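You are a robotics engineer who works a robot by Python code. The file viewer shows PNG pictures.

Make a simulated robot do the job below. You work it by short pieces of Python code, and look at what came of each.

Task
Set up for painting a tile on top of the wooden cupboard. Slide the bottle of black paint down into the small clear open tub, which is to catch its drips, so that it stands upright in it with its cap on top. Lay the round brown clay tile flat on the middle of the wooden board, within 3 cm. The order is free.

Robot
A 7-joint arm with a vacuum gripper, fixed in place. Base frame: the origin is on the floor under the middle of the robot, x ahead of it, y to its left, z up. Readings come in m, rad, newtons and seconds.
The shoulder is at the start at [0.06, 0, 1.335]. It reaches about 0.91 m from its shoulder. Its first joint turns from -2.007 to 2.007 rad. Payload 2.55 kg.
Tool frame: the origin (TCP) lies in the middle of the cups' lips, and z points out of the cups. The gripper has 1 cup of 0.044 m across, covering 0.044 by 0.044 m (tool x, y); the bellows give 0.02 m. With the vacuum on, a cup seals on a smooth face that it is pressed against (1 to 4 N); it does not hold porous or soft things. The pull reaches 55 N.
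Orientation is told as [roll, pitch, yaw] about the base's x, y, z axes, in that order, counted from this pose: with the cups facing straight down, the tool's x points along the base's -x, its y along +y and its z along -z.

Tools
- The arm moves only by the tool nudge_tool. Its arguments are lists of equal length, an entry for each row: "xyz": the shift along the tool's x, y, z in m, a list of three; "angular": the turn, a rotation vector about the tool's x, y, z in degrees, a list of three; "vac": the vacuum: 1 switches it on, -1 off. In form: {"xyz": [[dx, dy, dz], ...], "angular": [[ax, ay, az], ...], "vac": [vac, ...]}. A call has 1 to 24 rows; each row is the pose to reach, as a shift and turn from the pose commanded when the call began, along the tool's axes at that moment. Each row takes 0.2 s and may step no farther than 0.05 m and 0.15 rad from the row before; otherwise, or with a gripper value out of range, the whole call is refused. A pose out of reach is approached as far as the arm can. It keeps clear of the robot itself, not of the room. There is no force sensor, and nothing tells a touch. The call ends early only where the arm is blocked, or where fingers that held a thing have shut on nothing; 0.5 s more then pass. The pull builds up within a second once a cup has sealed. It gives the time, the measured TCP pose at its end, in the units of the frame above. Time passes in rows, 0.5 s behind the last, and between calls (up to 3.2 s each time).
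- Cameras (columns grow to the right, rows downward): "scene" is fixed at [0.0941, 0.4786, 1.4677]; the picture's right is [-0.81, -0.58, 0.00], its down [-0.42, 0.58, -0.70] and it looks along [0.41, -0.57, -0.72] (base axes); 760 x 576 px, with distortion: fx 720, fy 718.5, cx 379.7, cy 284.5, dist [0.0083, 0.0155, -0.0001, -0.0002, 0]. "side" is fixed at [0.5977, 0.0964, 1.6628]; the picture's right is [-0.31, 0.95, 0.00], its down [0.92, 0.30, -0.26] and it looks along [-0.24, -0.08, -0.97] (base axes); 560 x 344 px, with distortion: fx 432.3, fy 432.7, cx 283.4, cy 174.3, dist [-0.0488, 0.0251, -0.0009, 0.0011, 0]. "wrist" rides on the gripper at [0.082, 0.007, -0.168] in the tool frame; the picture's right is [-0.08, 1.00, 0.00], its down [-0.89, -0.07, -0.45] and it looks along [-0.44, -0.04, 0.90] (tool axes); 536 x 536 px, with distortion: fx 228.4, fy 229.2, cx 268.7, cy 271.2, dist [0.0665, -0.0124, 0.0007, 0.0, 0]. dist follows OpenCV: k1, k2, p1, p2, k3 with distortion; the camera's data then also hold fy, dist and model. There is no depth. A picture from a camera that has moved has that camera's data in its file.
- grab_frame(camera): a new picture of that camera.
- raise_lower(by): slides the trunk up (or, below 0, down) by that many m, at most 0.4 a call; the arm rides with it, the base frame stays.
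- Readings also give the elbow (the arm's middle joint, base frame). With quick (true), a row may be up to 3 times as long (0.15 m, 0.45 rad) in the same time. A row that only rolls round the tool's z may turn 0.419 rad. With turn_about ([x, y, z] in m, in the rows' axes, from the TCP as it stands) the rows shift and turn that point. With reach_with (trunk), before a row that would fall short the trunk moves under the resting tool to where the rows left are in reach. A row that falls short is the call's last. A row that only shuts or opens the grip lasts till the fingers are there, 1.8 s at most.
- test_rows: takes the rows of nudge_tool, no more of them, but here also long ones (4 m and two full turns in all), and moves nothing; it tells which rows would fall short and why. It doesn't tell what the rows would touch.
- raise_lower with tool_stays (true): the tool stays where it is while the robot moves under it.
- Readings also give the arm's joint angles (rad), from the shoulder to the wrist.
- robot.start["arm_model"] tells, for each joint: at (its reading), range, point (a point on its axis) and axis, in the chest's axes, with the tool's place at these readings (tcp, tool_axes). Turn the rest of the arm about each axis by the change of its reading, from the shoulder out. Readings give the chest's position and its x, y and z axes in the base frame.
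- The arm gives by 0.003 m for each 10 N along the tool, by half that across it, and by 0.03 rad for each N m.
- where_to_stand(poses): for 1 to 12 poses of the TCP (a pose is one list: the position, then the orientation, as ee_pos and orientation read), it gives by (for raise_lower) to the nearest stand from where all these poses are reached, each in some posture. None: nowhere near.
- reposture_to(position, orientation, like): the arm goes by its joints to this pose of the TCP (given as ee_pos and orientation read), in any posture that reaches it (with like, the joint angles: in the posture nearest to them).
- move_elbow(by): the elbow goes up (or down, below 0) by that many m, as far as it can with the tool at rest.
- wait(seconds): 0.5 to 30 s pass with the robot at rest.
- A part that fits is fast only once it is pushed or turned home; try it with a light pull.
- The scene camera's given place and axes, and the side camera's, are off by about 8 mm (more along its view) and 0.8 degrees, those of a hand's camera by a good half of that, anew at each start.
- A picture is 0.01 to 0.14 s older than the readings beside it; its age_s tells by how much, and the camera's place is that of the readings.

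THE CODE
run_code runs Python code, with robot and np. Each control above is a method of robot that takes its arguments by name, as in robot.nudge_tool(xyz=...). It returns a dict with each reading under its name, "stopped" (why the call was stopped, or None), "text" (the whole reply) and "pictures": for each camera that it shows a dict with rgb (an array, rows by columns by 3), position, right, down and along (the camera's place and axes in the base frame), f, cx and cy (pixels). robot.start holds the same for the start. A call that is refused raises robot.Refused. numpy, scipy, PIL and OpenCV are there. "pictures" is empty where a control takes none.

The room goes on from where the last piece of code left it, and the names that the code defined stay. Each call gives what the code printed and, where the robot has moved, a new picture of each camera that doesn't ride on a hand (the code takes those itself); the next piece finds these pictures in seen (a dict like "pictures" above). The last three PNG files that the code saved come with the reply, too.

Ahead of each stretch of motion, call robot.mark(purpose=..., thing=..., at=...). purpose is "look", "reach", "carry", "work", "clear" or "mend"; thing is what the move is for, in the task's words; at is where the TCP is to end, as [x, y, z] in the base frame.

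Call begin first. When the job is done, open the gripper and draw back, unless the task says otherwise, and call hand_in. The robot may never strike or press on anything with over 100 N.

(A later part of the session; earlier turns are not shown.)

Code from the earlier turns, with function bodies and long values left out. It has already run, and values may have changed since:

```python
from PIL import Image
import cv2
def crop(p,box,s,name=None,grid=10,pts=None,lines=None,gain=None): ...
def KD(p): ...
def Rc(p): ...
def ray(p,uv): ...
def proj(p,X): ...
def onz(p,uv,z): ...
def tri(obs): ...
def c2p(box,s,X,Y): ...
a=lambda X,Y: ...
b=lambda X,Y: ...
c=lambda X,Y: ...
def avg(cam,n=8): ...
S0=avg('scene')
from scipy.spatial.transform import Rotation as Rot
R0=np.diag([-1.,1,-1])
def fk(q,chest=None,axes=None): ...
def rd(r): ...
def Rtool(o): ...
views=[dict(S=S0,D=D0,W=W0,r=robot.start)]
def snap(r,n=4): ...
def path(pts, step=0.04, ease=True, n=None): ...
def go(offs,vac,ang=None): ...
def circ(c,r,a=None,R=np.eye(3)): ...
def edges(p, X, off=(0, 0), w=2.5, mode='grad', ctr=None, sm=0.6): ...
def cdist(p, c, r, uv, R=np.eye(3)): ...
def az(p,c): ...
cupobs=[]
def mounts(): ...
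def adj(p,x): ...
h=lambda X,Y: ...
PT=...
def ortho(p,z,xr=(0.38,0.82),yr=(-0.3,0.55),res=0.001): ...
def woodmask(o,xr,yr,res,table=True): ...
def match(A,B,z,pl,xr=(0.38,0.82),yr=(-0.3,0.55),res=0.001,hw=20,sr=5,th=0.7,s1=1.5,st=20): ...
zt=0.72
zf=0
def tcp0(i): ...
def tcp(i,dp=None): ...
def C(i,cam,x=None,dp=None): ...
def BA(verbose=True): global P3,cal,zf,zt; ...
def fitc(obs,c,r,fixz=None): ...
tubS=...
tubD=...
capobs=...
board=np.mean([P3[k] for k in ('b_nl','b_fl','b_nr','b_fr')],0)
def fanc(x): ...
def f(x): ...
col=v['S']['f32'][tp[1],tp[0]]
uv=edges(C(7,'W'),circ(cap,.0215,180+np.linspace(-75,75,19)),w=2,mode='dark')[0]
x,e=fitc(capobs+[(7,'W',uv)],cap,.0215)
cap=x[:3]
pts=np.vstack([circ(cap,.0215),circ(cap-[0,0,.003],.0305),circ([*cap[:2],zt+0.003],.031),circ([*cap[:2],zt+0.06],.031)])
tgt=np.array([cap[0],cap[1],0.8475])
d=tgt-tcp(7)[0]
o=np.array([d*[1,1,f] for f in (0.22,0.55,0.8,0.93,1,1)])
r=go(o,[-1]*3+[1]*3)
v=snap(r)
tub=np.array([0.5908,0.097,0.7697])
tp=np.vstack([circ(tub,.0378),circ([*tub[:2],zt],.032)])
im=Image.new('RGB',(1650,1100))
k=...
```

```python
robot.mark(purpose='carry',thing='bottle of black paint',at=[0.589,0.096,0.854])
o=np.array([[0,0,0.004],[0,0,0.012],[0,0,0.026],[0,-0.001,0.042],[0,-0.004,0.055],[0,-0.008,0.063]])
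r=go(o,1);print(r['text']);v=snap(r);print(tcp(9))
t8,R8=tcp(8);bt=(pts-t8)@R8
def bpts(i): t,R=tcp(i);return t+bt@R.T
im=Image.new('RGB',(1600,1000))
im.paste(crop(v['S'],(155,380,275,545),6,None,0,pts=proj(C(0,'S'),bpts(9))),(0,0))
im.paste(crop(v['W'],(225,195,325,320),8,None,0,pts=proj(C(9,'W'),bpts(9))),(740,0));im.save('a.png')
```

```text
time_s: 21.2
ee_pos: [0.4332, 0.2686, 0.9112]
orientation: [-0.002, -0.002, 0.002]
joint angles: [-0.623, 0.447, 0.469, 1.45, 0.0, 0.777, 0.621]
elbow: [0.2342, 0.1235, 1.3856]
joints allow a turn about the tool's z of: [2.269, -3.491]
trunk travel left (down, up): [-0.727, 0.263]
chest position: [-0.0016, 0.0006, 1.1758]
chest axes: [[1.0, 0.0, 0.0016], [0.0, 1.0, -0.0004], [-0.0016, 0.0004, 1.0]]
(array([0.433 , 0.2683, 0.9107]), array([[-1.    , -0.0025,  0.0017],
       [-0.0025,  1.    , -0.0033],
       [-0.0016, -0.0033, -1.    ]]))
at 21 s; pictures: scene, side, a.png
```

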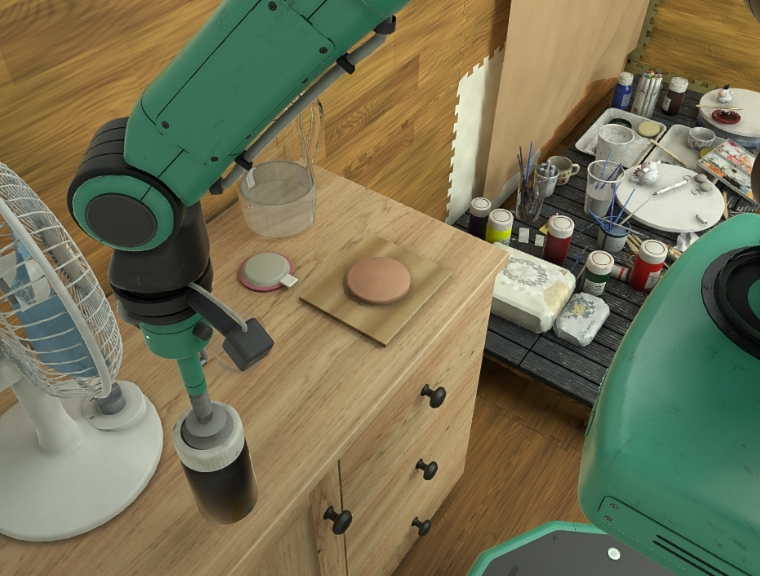

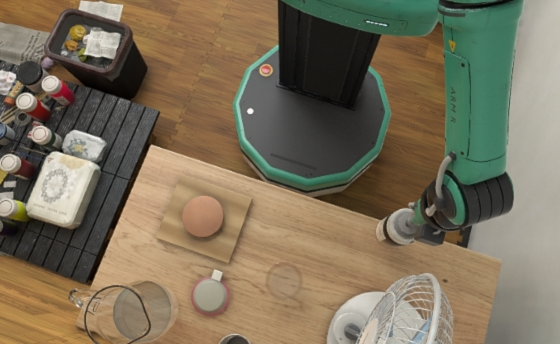

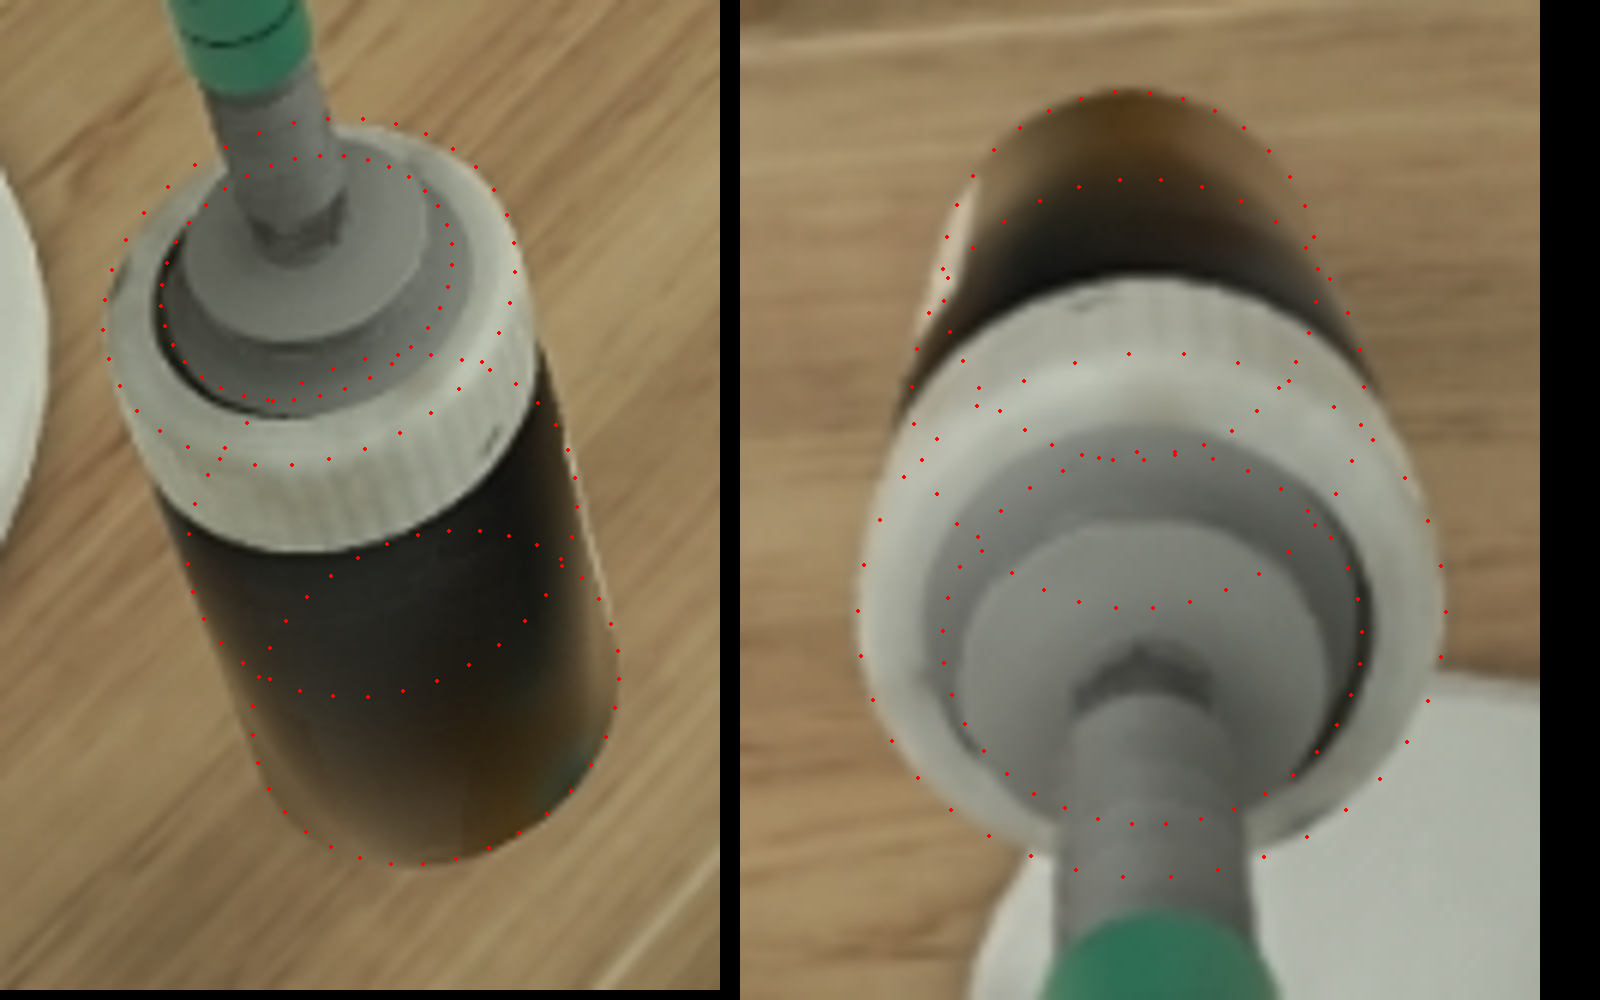

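```python
boff=(np.array([cap[0],cap[1],zt])-t8)@R8
t9,R9=tcp(9)
tgt=np.r_[(tub-R9@boff)[:2],0.913];d=tgt-t9;print(tgt)
o=path([[0,0,0],[0,-0.10,0.03],[0.07,d[1],0.03],[d[0],d[1],0.04],d],0.03)
P=t9+o;print(P)
Rf=Rot.from_euler('xz',[np.pi/2,-0.138]).as_matrix();fc=np.array([0.643,0.282,0.985])
fan=np.vstack([circ(fc+Rf[:,2]*dd,rr,None,Rf) for dd,rr in [(0,.136),(0.03,.125),(0.055,.09),(0.065,0.03)]])
cl=np.linalg.norm(P[:,None,:2]-fan[None,:,:2],axis=2).min(1);print(cl)
assert cl.min()>0.07
r=go(o,1);print(r['text']);v=snap(r,8);print(tcp(10));t,R=tcp(10);print('bottom',t+R@boff)
im=Image.new('RGB',(1600,1100))
im.paste(crop(v['S'],(175,200,285,380),6,None,0,pts=proj(C(0,'S'),np.r_[bpts(10)[72:108],tp[:36]])),(0,0))
im.paste(crop(v['W'],(225,190,325,320),8,None,0,pts=proj(C(10,'W'),np.r_[bpts(10)[72:108],tp[:36]])),(740,0));im.save('a.png')
```

```text
[0.5889 0.0961 0.913 ]
[[0.4332 0.2593 0.9134]
 [0.4345 0.2448 0.9174]
 [0.4379 0.2259 0.9221]
 [0.4447 0.2041 0.927 ]
 [0.4557 0.1811 0.9316]
 [0.4711 0.1586 0.9354]
 [0.4904 0.1385 0.9383]
 [0.5123 0.1221 0.9398]
 [0.5352 0.1098 0.9396]
 [0.557  0.1018 0.9373]
 [0.5754 0.0975 0.9317]
 [0.5866 0.0962 0.922 ]
 [0.5889 0.0961 0.913 ]]
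[0.0825 0.0843 0.0886 0.096  0.1065 0.1107 0.1158 0.1226 0.1304 0.129
 0.1275 0.1268 0.1266]
time_s: 24.2
ee_pos: [0.5887, 0.0977, 0.9127]
orientation: [-0.002, -0.002, 0.002]
joint angles: [-0.182, 0.73, 0.333, 1.119, -0.002, 0.962, 0.18]
elbow: [0.3166, 0.0429, 1.3387]
joints allow a turn about the tool's z of: [2.793, -3.142]
trunk travel left (down, up): [-0.727, 0.263]
chest position: [-0.0016, 0.0006, 1.1753]
chest axes: [[1.0, 0.0, 0.0016], [0.0, 1.0, -0.0009], [-0.0016, 0.0009, 1.0]]
(array([0.5887, 0.0979, 0.9134]), array([[-1.    , -0.0017,  0.0009],
       [-0.0017,  1.    , -0.0028],
       [-0.0009, -0.0028, -1.    ]]))
bottom [0.5905 0.0988 0.7825]
at 24 s; pictures: scene, side, a.png
```

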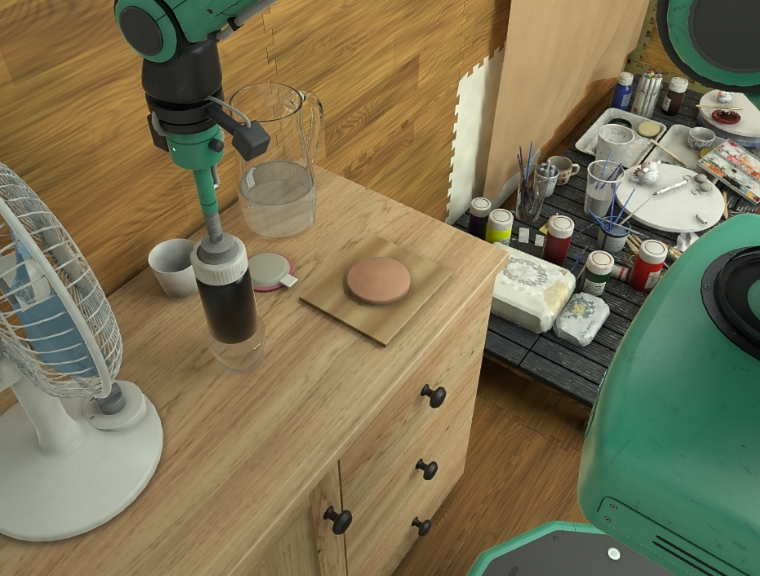

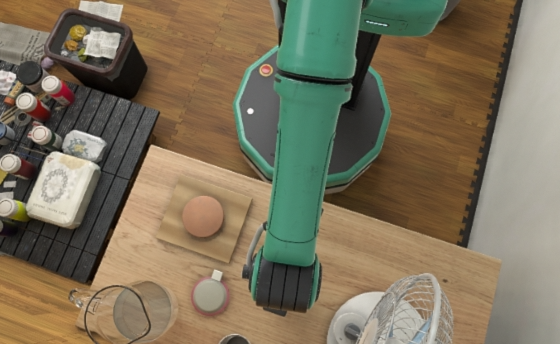

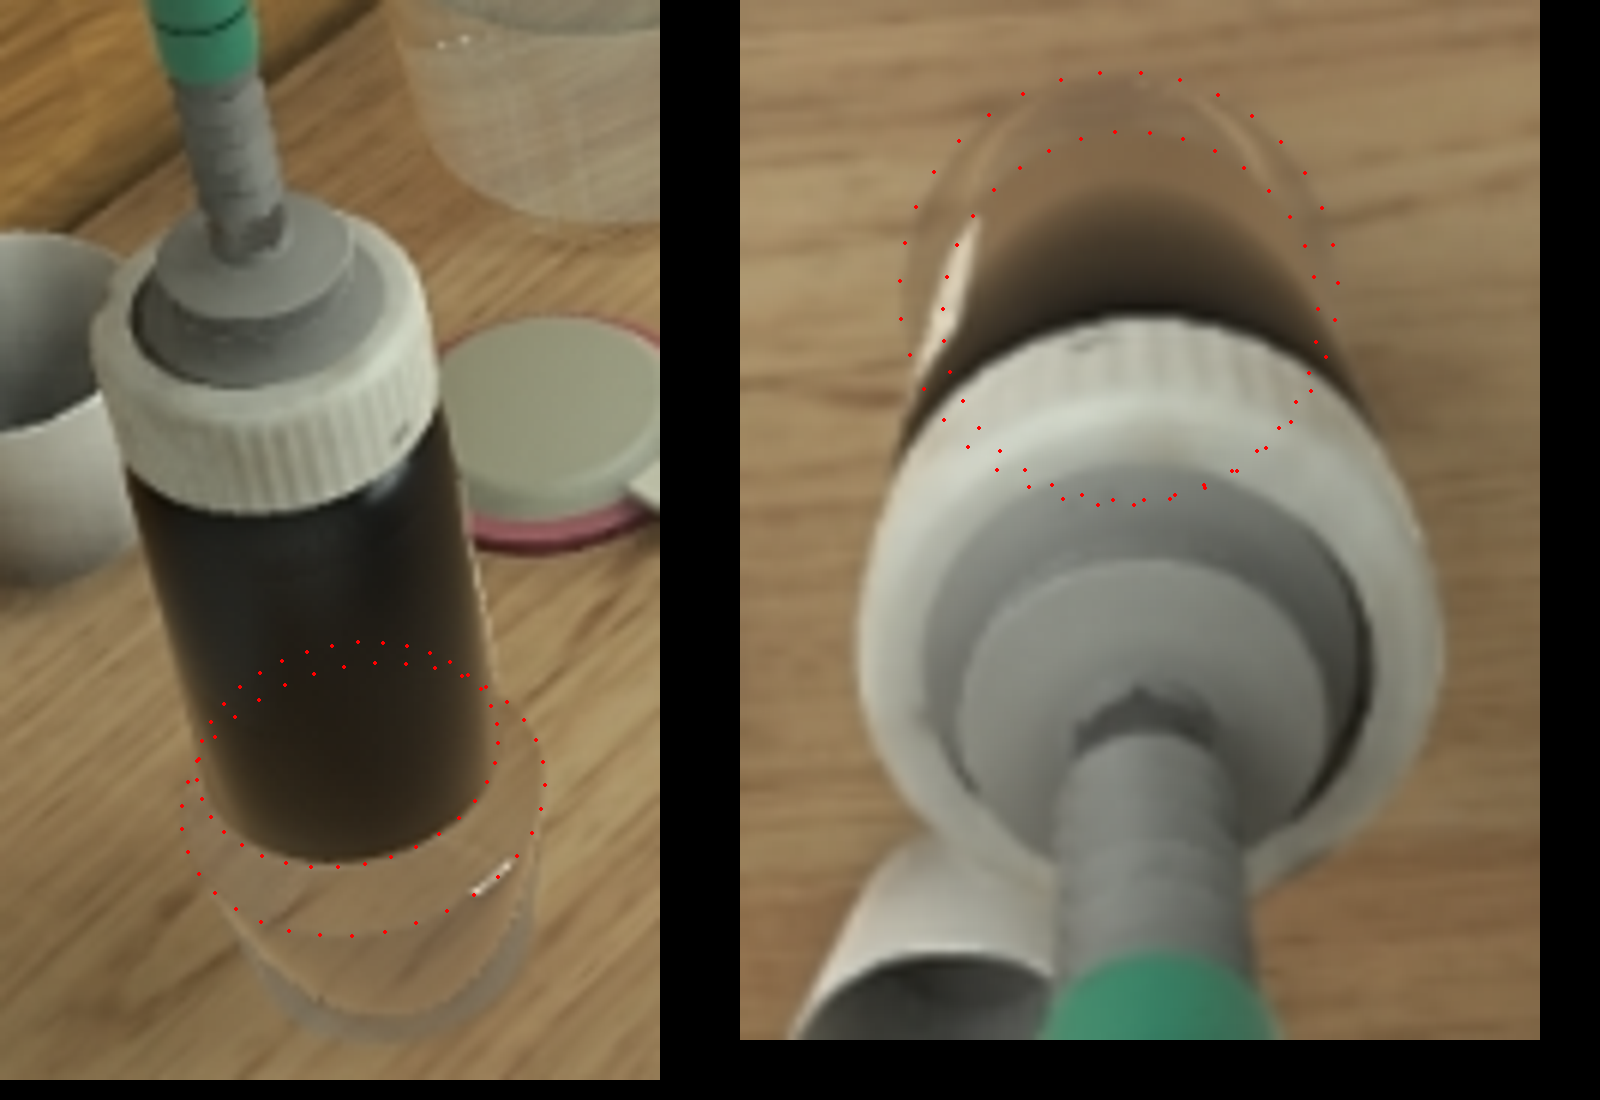

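```python
sil=np.array([c2p((195,300),12,*q) for q in [(122,430),(130,490),(165,565),(200,622),(238,700),(280,770),(330,830),(420,877),(510,888),(620,872),(720,820),(790,750),(825,670),(837,560),(846,450),(848,350),(835,280),(780,200),(660,140),(530,122),(400,147),(310,190),(190,275),(140,350)]],np.float32)
for z in (0,.002,.004,.007,.01,.015,.02,.03,.04):
    for rr in np.arange(.04,.02,-.0002):
        q=proj(C(0,'S'),circ([*tub[:2],zt+z],rr))
        if min(cv2.pointPolygonTest(sil,(float(u),float(w_)),True) for u,w_ in q)>-0.3: print(z,round(rr,4));break
im=Image.new('RGB',(1700,900))
im.paste(crop(v['S'],(195,290,280,380),10,None,0,gain=1.6),(0,0))
im.paste(crop(v['W'],(237,190,307,260),12,None,0,gain=2),(850,0));im.save('a.png')
```

```text
0 0.0272
0.002 0.0288
0.004 0.03
0.007 0.0312
0.01 0.0318
0.015 0.0326
0.02 0.0336
0.03 0.035
0.04 0.0364
at 24 s; pictures: a.png
```

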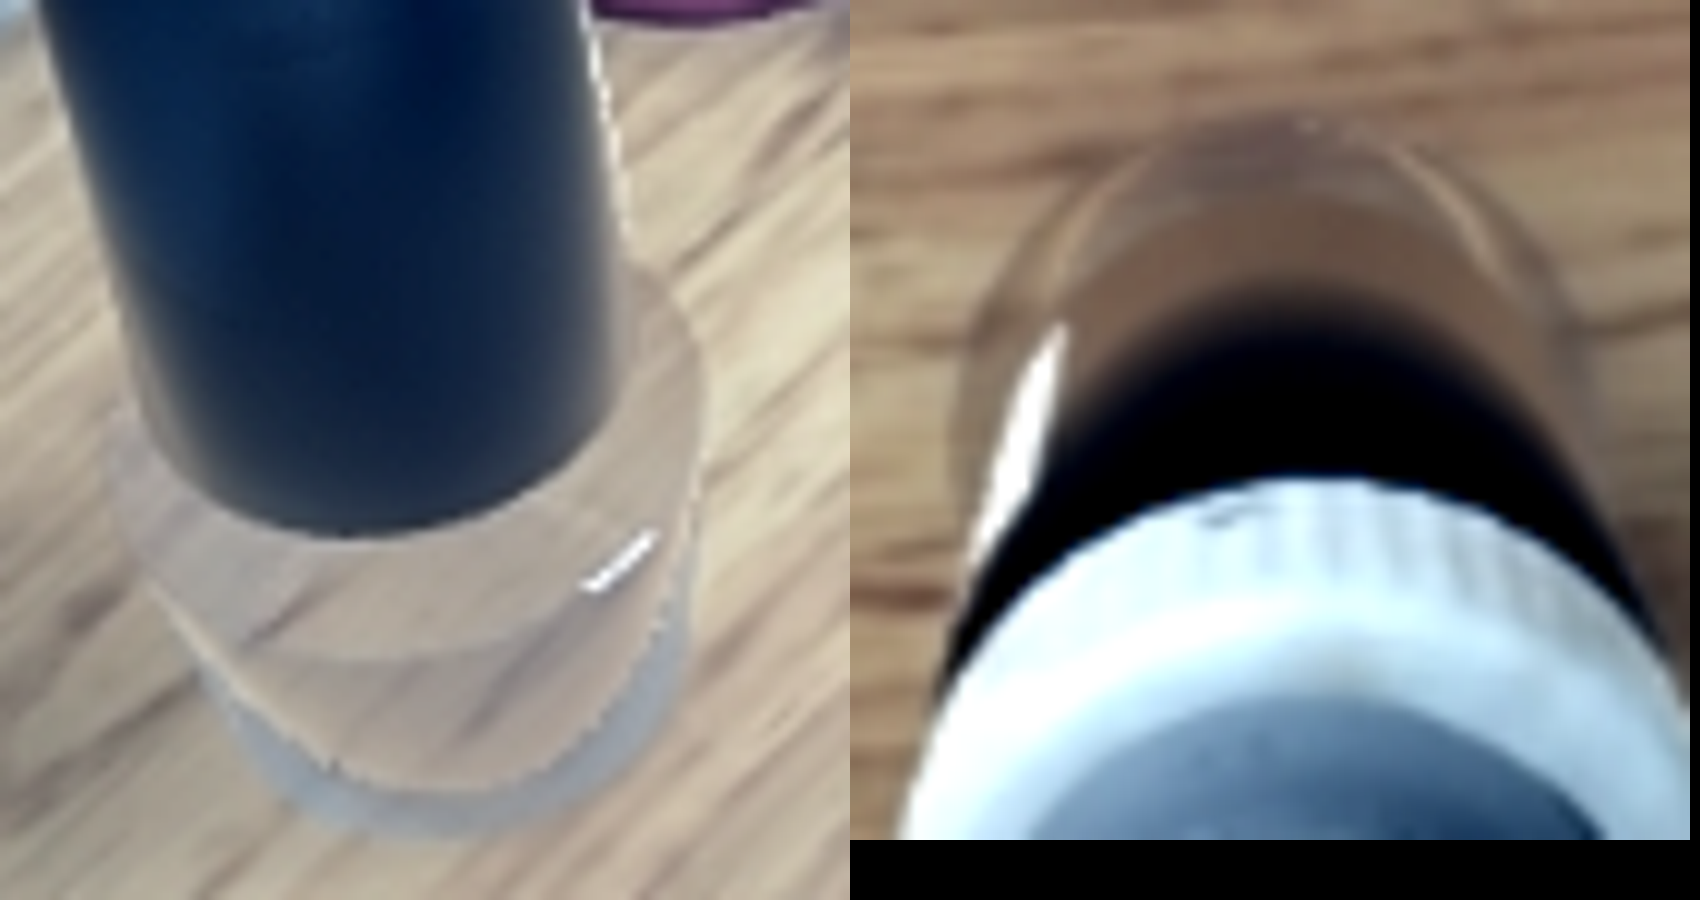

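```python
t10=tcp(10)[0];dz=0.861-t10[2]
o=np.array([[0.0002,-0.001,dz*0.08]]+[[0.0003,-0.0015,dz*f] for f in (0.2,0.35,0.5,0.65,0.78,0.88,0.95,1)])
r=go(o,1);print(r['text']);v=snap(r,8);print(tcp(11));t,R=tcp(11);print('bottom',t+R@boff)
def show(i):
    v=views[i];im=Image.new('RGB',(1800,1100))
    im.paste(crop(v['S'],(185,230,280,385),6,None,0,pts=proj(C(0,'S'),np.r_[bpts(i)[72:108],tp[:36]])),(0,0))
    im.paste(crop(v['S'],(185,230,280,385),6,None,0,gain=1.5),(575,0))
    im.paste(crop(v['W'],(225,190,325,320),6,None,0,pts=proj(C(i,'W'),np.r_[tp[:36]])),(1160,0));im.save('a.png')
show(11)
```

```text
time_s: 26.5
ee_pos: [0.591, 0.0962, 0.8739]
orientation: [-0.002, 0.0, 0.002]
joint angles: [-0.176, 0.843, 0.295, 1.103, 0.0, 0.904, 0.176]
elbow: [0.3302, 0.0456, 1.3125]
joints allow a turn about the tool's z of: [2.793, -3.142]
trunk travel left (down, up): [-0.727, 0.263]
chest position: [-0.0052, -0.0002, 1.1759]
chest axes: [[1.0, 0.0, 0.0044], [0.0, 1.0, -0.0004], [-0.0044, 0.0004, 1.0]]
(array([0.5908, 0.0958, 0.8736]), array([[-1.    , -0.0018, -0.0001],
       [-0.0018,  1.    , -0.003 ],
       [ 0.0001, -0.003 , -1.    ]]))
bottom [0.5926 0.0968 0.7428]
at 26 s; pictures: scene, side, a.png
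```

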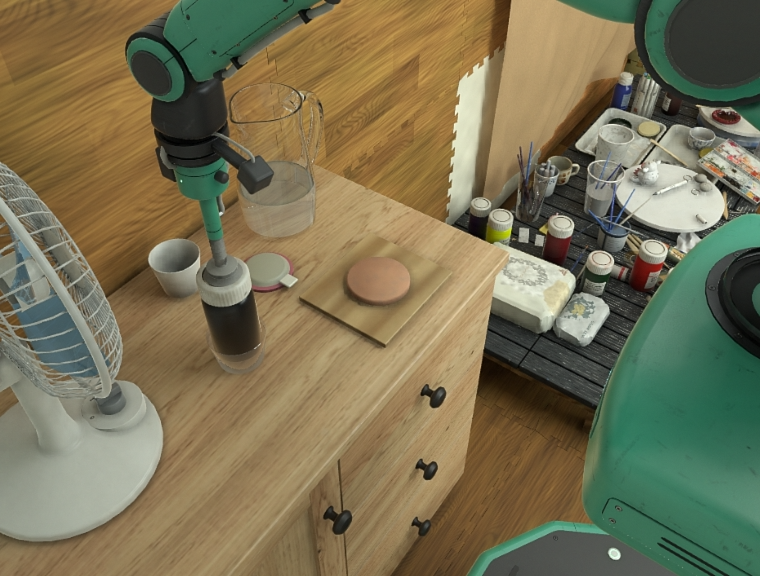

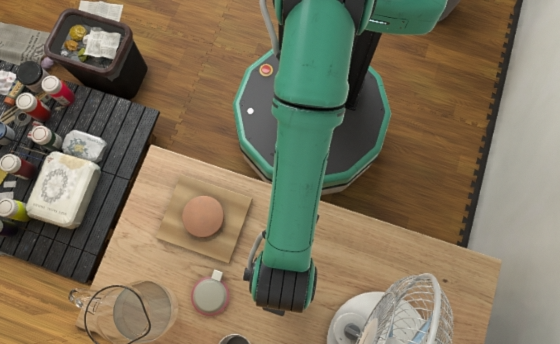

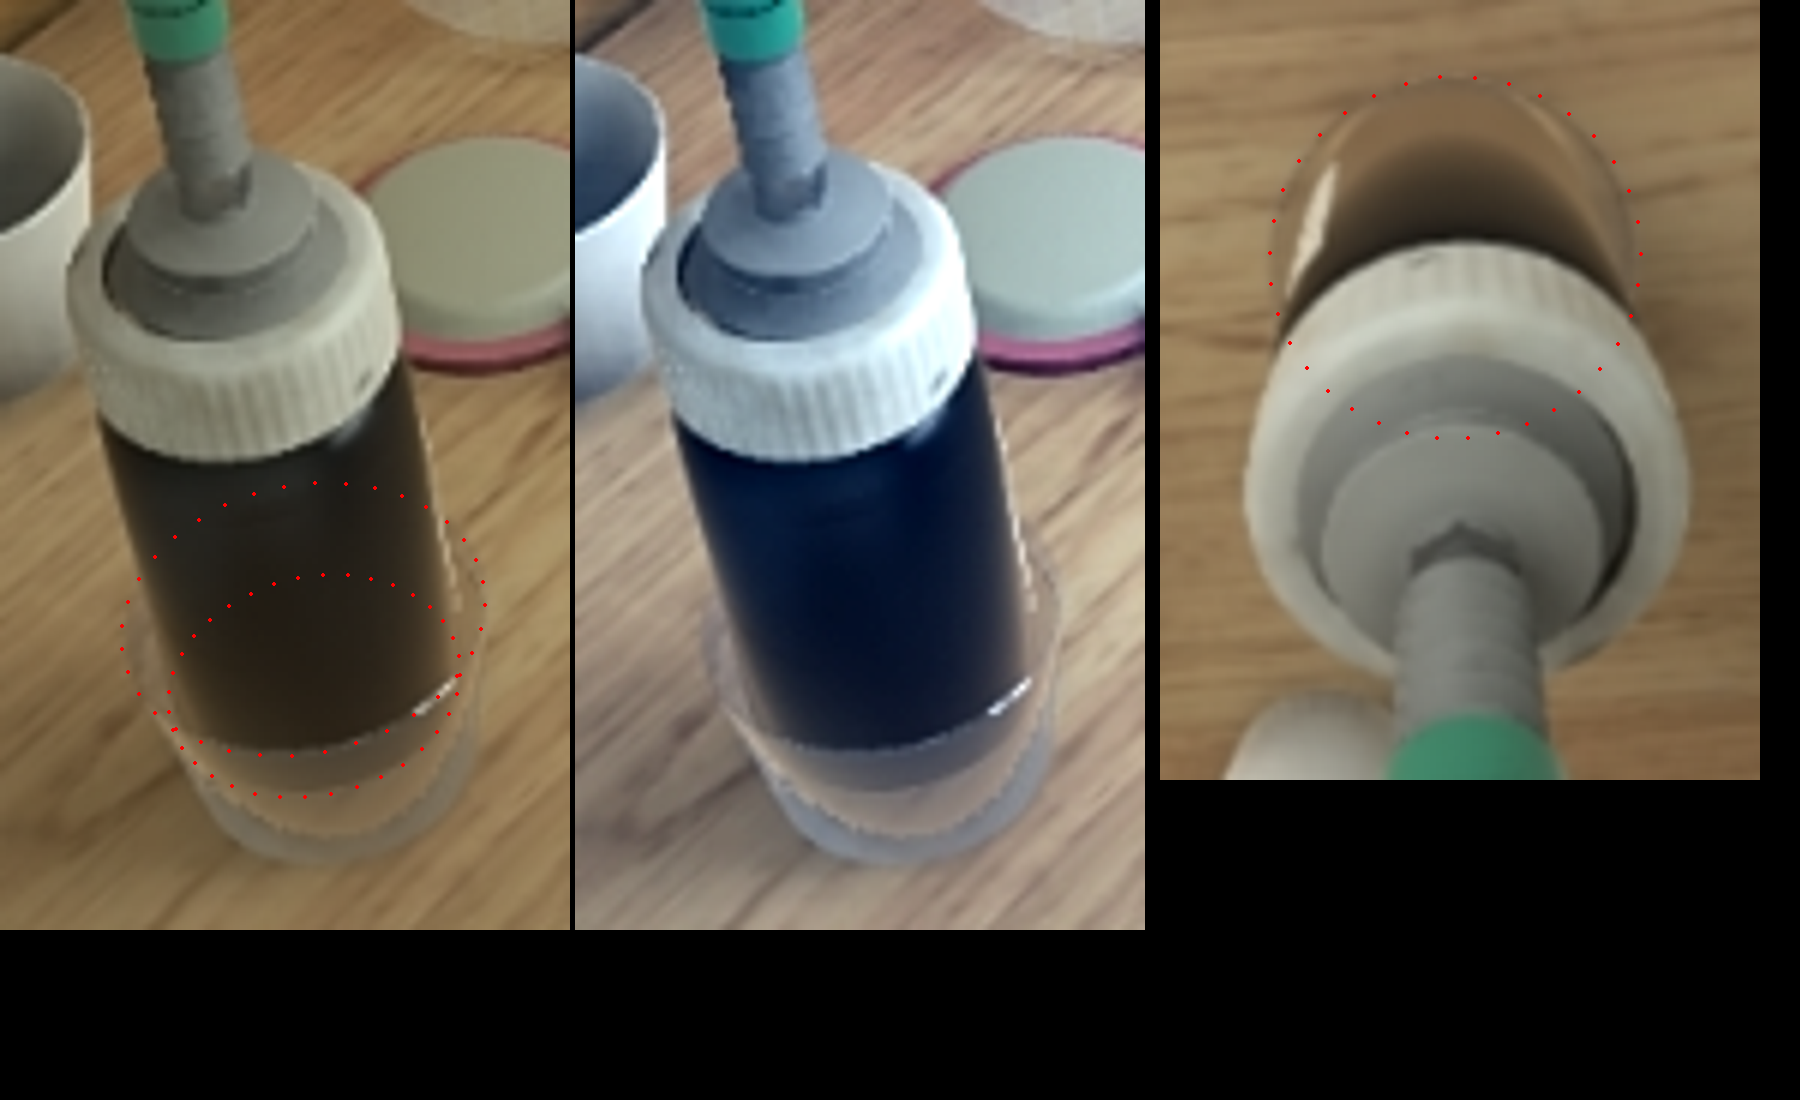

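```python
im=Image.new('RGB',(1800,1000))
im.paste(crop(views[10]['S'],(198,300,272,380),12,None,10,gain=2.5),(0,0))
im.paste(crop(views[11]['S'],(198,300,272,380),12,None,10,gain=2.5),(900,0));im.save('a.png')
im=Image.new('RGB',(1800,1000))
im.paste(crop(views[10]['W'],(234,195,314,275),11,None,10,gain=2),(0,0))
im.paste(crop(views[11]['W'],(234,195,314,275),11,None,10,gain=2),(900,0));im.save('b.png')
for i in (8,9,10,11):
    rr=views[i]['r'];t,R,_=fk(rr['joint angles']);A=np.array(rr['chest axes']).T
    print(i,rr['ee_pos'],rr['orientation'],A@t+rr['chest position'],Rot.from_matrix(A@R@R0).as_rotvec(),rr['stopped'])
```

```text
8 [0.4329, 0.2769, 0.8508] [0.0, -0.002, 0.0] [0.4344 0.2769 0.8519] [ 0.0014 -0.0042  0.0001] None
9 [0.4332, 0.2686, 0.9112] [-0.002, -0.002, 0.002] [0.4327 0.2689 0.9117] [-0.0011 -0.0007  0.0021] None
10 [0.5887, 0.0977, 0.9127] [-0.002, -0.002, 0.002] [0.5878 0.097  0.9133] [-0.0028  0.0003  0.0033] None
11 [0.591, 0.0962, 0.8739] [-0.002, 0.0, 0.002] [0.5912 0.0946 0.8752] [-0.0009 -0.0012  0.0001] None
at 26 s; pictures: a.png, b.png
```

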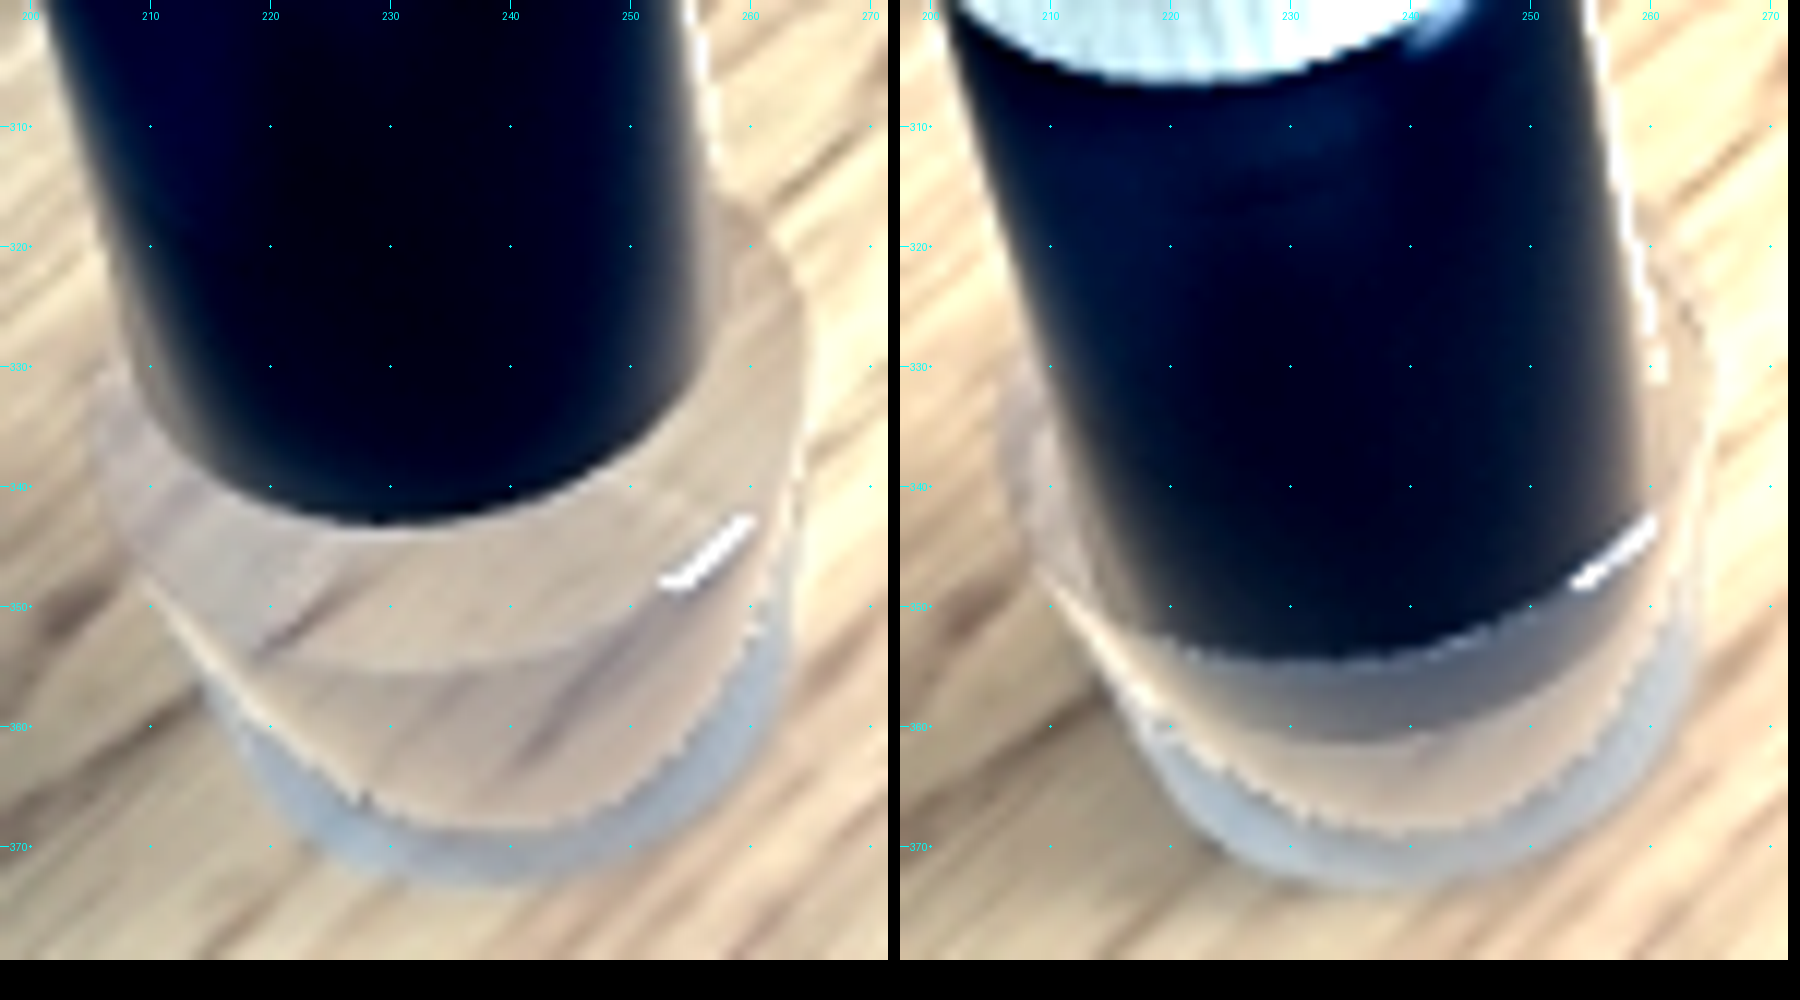

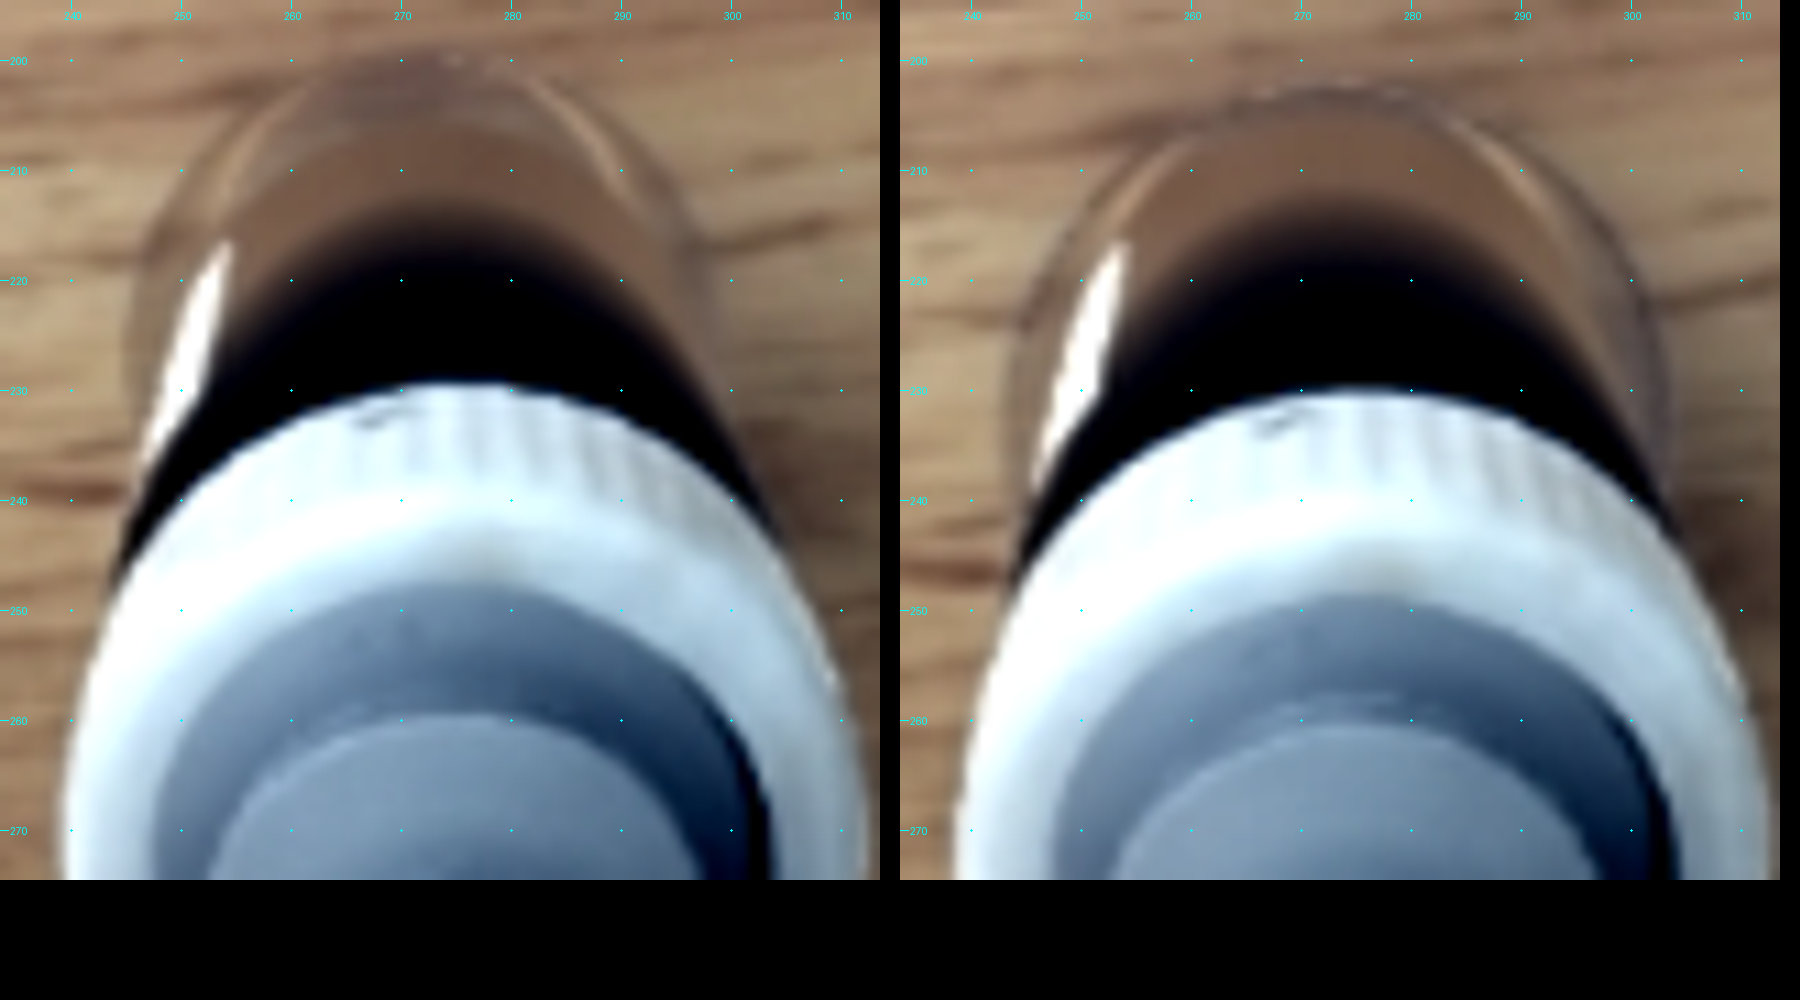

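```python
robot.mark(purpose='clear',thing='bottle of black paint',at=[0.48,0.05,1.02])
o1=np.array([[0,0,z] for z in (0.004,0.008,0.0105,0.0115,0.0125,0.016)])
o2=o1[-1]+path([[0,0,0],[0,0,0.08],[-0.02,-0.01,0.125],[-0.109,-0.046,0.143]],n=8)
r=go(np.vstack([o1,o2]),[1]+[-1]*13);print(r['text']);v=snap(r,8)
i=len(views)-1
c0=np.array([0.591,0.0965,0.875]);r0=0.0215
for w_ in (3,1.5):
    ob=[(i,cm,edges(C(i,cm),circ(c0,r0),w=w_,mode='dark')[0]) for cm in 'SD']
    x,e=fitc(ob,c0,r0);c0,r0=x[:3],x[3]
print('cap',x,e,'tub',tub)
c1=np.r_[board[:2],0.737];r1=0.0455
for it in range(2):
    ob=[(i,cm,edges(C(i,cm),circ(c1,r1,az(C(i,cm),c1)+180+np.linspace(-hf,hf,25)),w=2,mode='chroma')[0]) for cm,hf in [('S',90),('D',170)]]
    x,e=fitc(ob,c1,r1);c1,r1=x[:3],x[3]
print('tile',x,e,'board',board)
im=Image.new('RGB',(1700,950))
im.paste(crop(v['S'],(185,230,280,385),6,None,0),(0,0))
im.paste(crop(v['D'],(140,160,320,320),6,None,0),(580,0));im.save('a.png')
Image.fromarray(v['W']['rgb']).resize((1072,1072),Image.LANCZOS).save('b.png')
```

```text
time_s: 29.3
ee_pos: [0.5726, 0.0892, 0.958]
orientation: [-0.002, 0.002, 0.002]
joint angles: [-0.173, 0.696, 0.096, 1.375, -0.002, 0.974, 0.171]
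elbow: [0.2922, 0.0403, 1.3795]
out of reach, approached as far as the arm can: row 10 (row 10: joint 6 at its end (1 is at the shoulder); short by 0.016 m and 0.0 rad)
joints allow a turn about the tool's z of: [2.793, -3.142]
trunk travel left (down, up): [-0.727, 0.263]
chest position: [0.0008, 0.0011, 1.1747]
chest axes: [[1.0, 0.0, -0.0014], [0.0, 1.0, -0.0014], [0.0014, 0.0014, 1.0]]
cap [0.5934 0.0958 0.8737 0.0216] 0.8 tub [0.5908 0.097  0.7697]
tile [ 0.5191 -0.1113  0.7372  0.0464] 0.54 board [ 0.5188 -0.1114  0.7269]
at 29 s; pictures: scene, side, a.png, b.png
```

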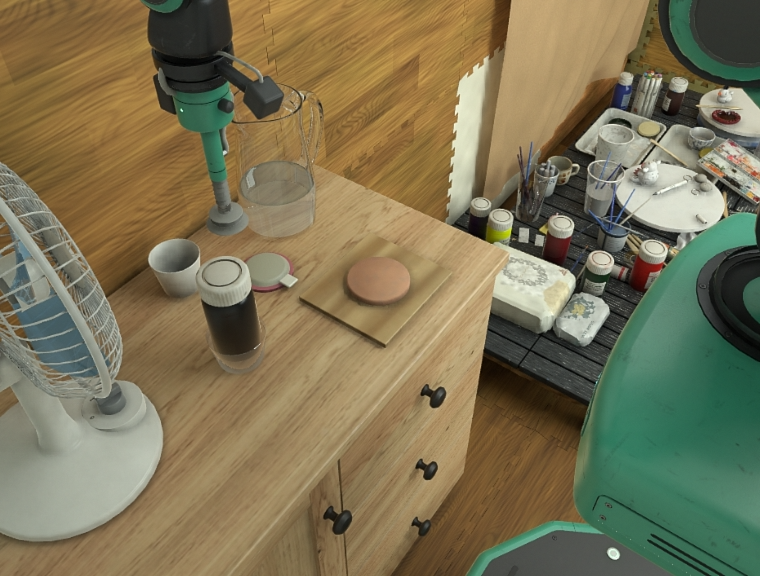

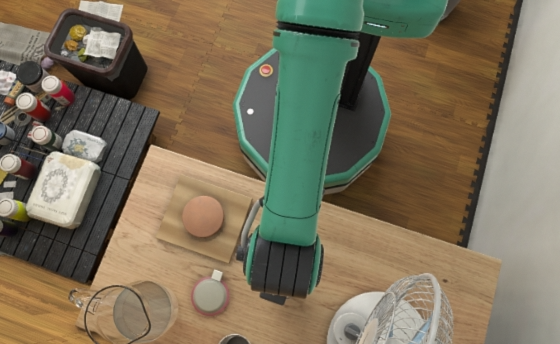

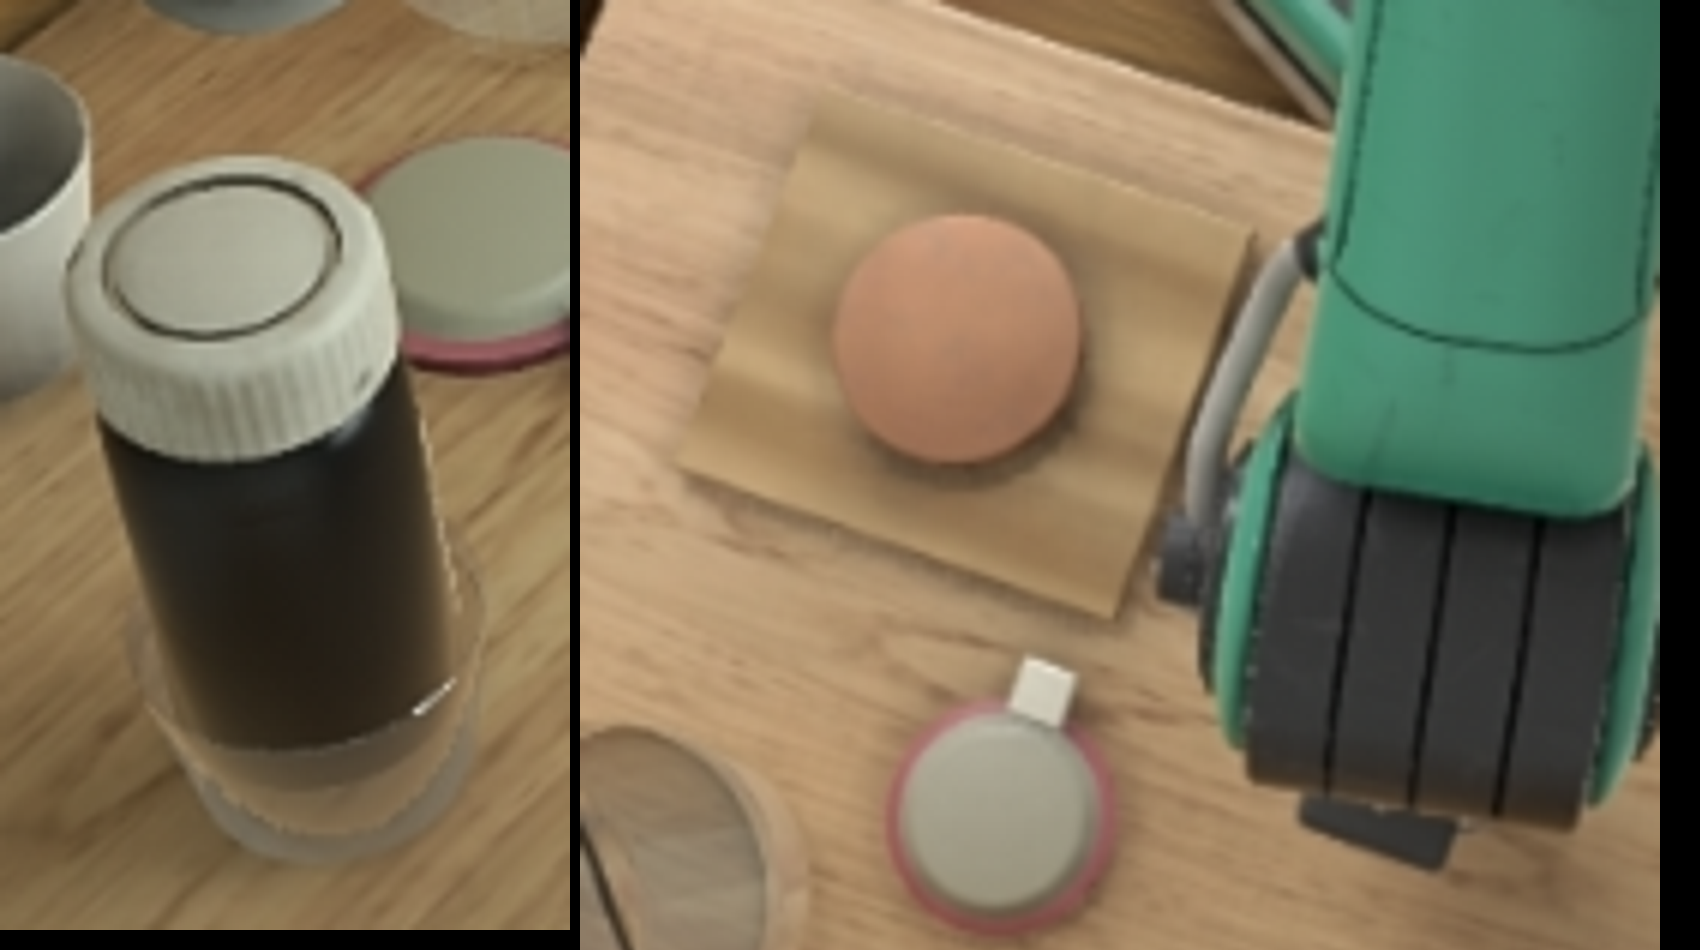

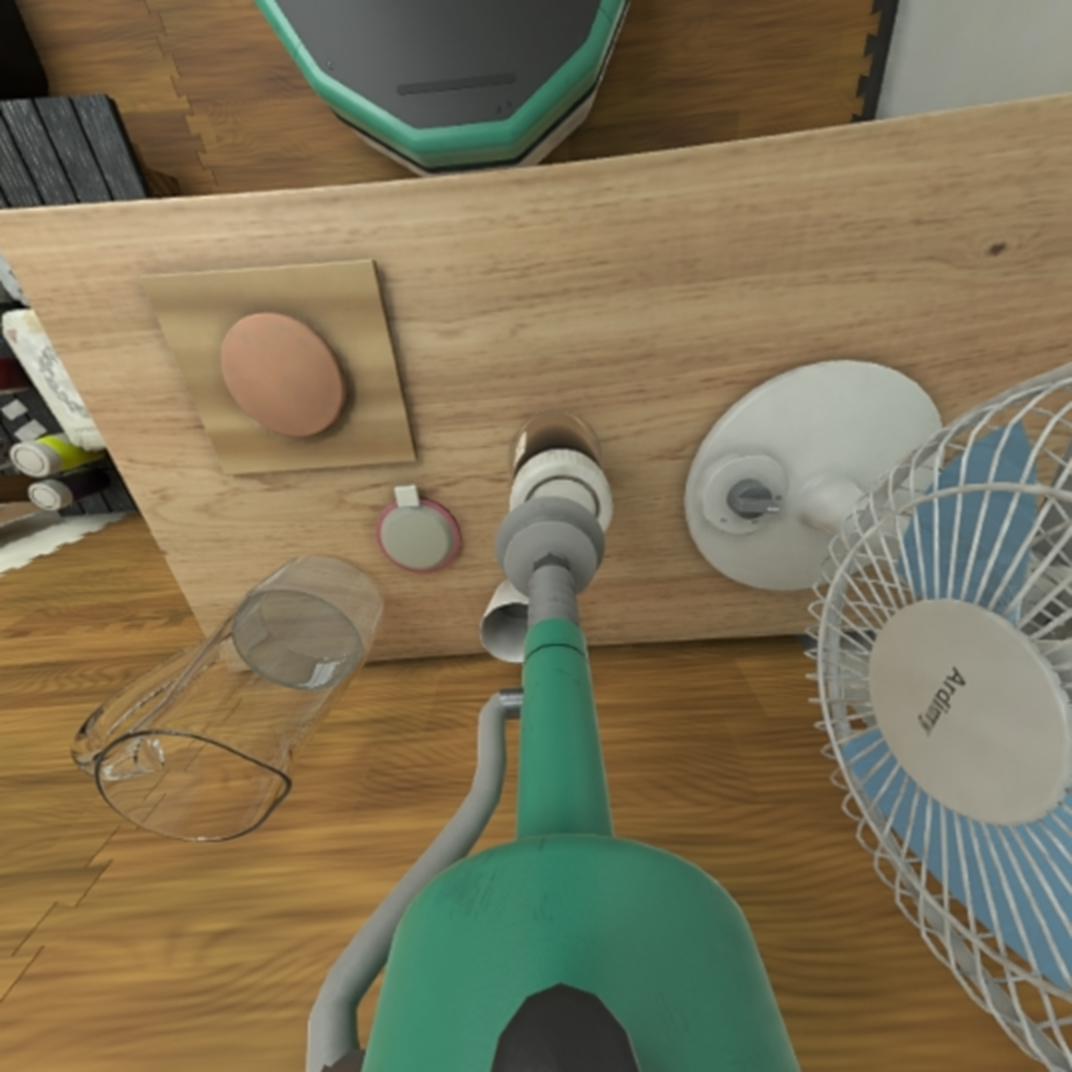

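```python
o=path([[0,0,0],[-0.13,-0.035,-0.018]],n=5)
tr=robot.test_rows(xyz=[(R0@q).tolist() for q in o],angular=[[0,0,0]]*5,vac=[-1]*5)['text'];print(tr)
if 'every row' in tr:
    robot.mark(purpose='clear',thing='bottle of black paint',at=[0.443,0.054,0.94])
    r=go(o,-1);print(r['text']);v=snap(r,8);i=len(views)-1
    c0=np.array([0.592,0.0965,0.875]);r0=0.0215
    for w_ in (3,1.5):
        ob=[(i,cm,edges(C(i,cm),circ(c0,r0),w=w_,mode='dark')[0]) for cm in 'SD']
        x,e=fitc(ob,c0,r0);c0,r0=x[:3],x[3]
    print('cap',x,e,'tub',tub)
    im=Image.new('RGB',(1800,950))
    im.paste(crop(v['S'],(185,230,280,385),6,None,0),(0,0))
    im.paste(crop(v['D'],(255,250,315,310),10,None,0),(580,0))
    im.paste(crop(v['W'],(260,260,380,420),5,None,0),(1190,0));im.save('a.png')
    Image.fromarray(np.clip(abs(v['S']['f32']-S0['f32'])*4,0,255).astype(np.uint8)).save('b.png')
```

```text
every row is in reach
time_s: 30.8
ee_pos: [0.4414, 0.0566, 0.9417]
orientation: [-0.002, 0.0, 0.002]
joint angles: [-0.143, 0.291, 0.267, 1.911, -0.002, 0.672, 0.143]
elbow: [0.2154, 0.0233, 1.4418]
joints allow a turn about the tool's z of: [2.793, -3.142]
trunk travel left (down, up): [-0.728, 0.262]
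chest position: [0.0014, 0.0025, 1.1754]
chest axes: [[1.0, 0.0, -0.0007], [0.0, 1.0, -0.0013], [0.0007, 0.0013, 1.0]]
cap [0.5916 0.0972 0.8759 0.0216] 0.15 tub [0.5908 0.097  0.7697]
at 31 s; pictures: scene, side, a.png, b.png
```

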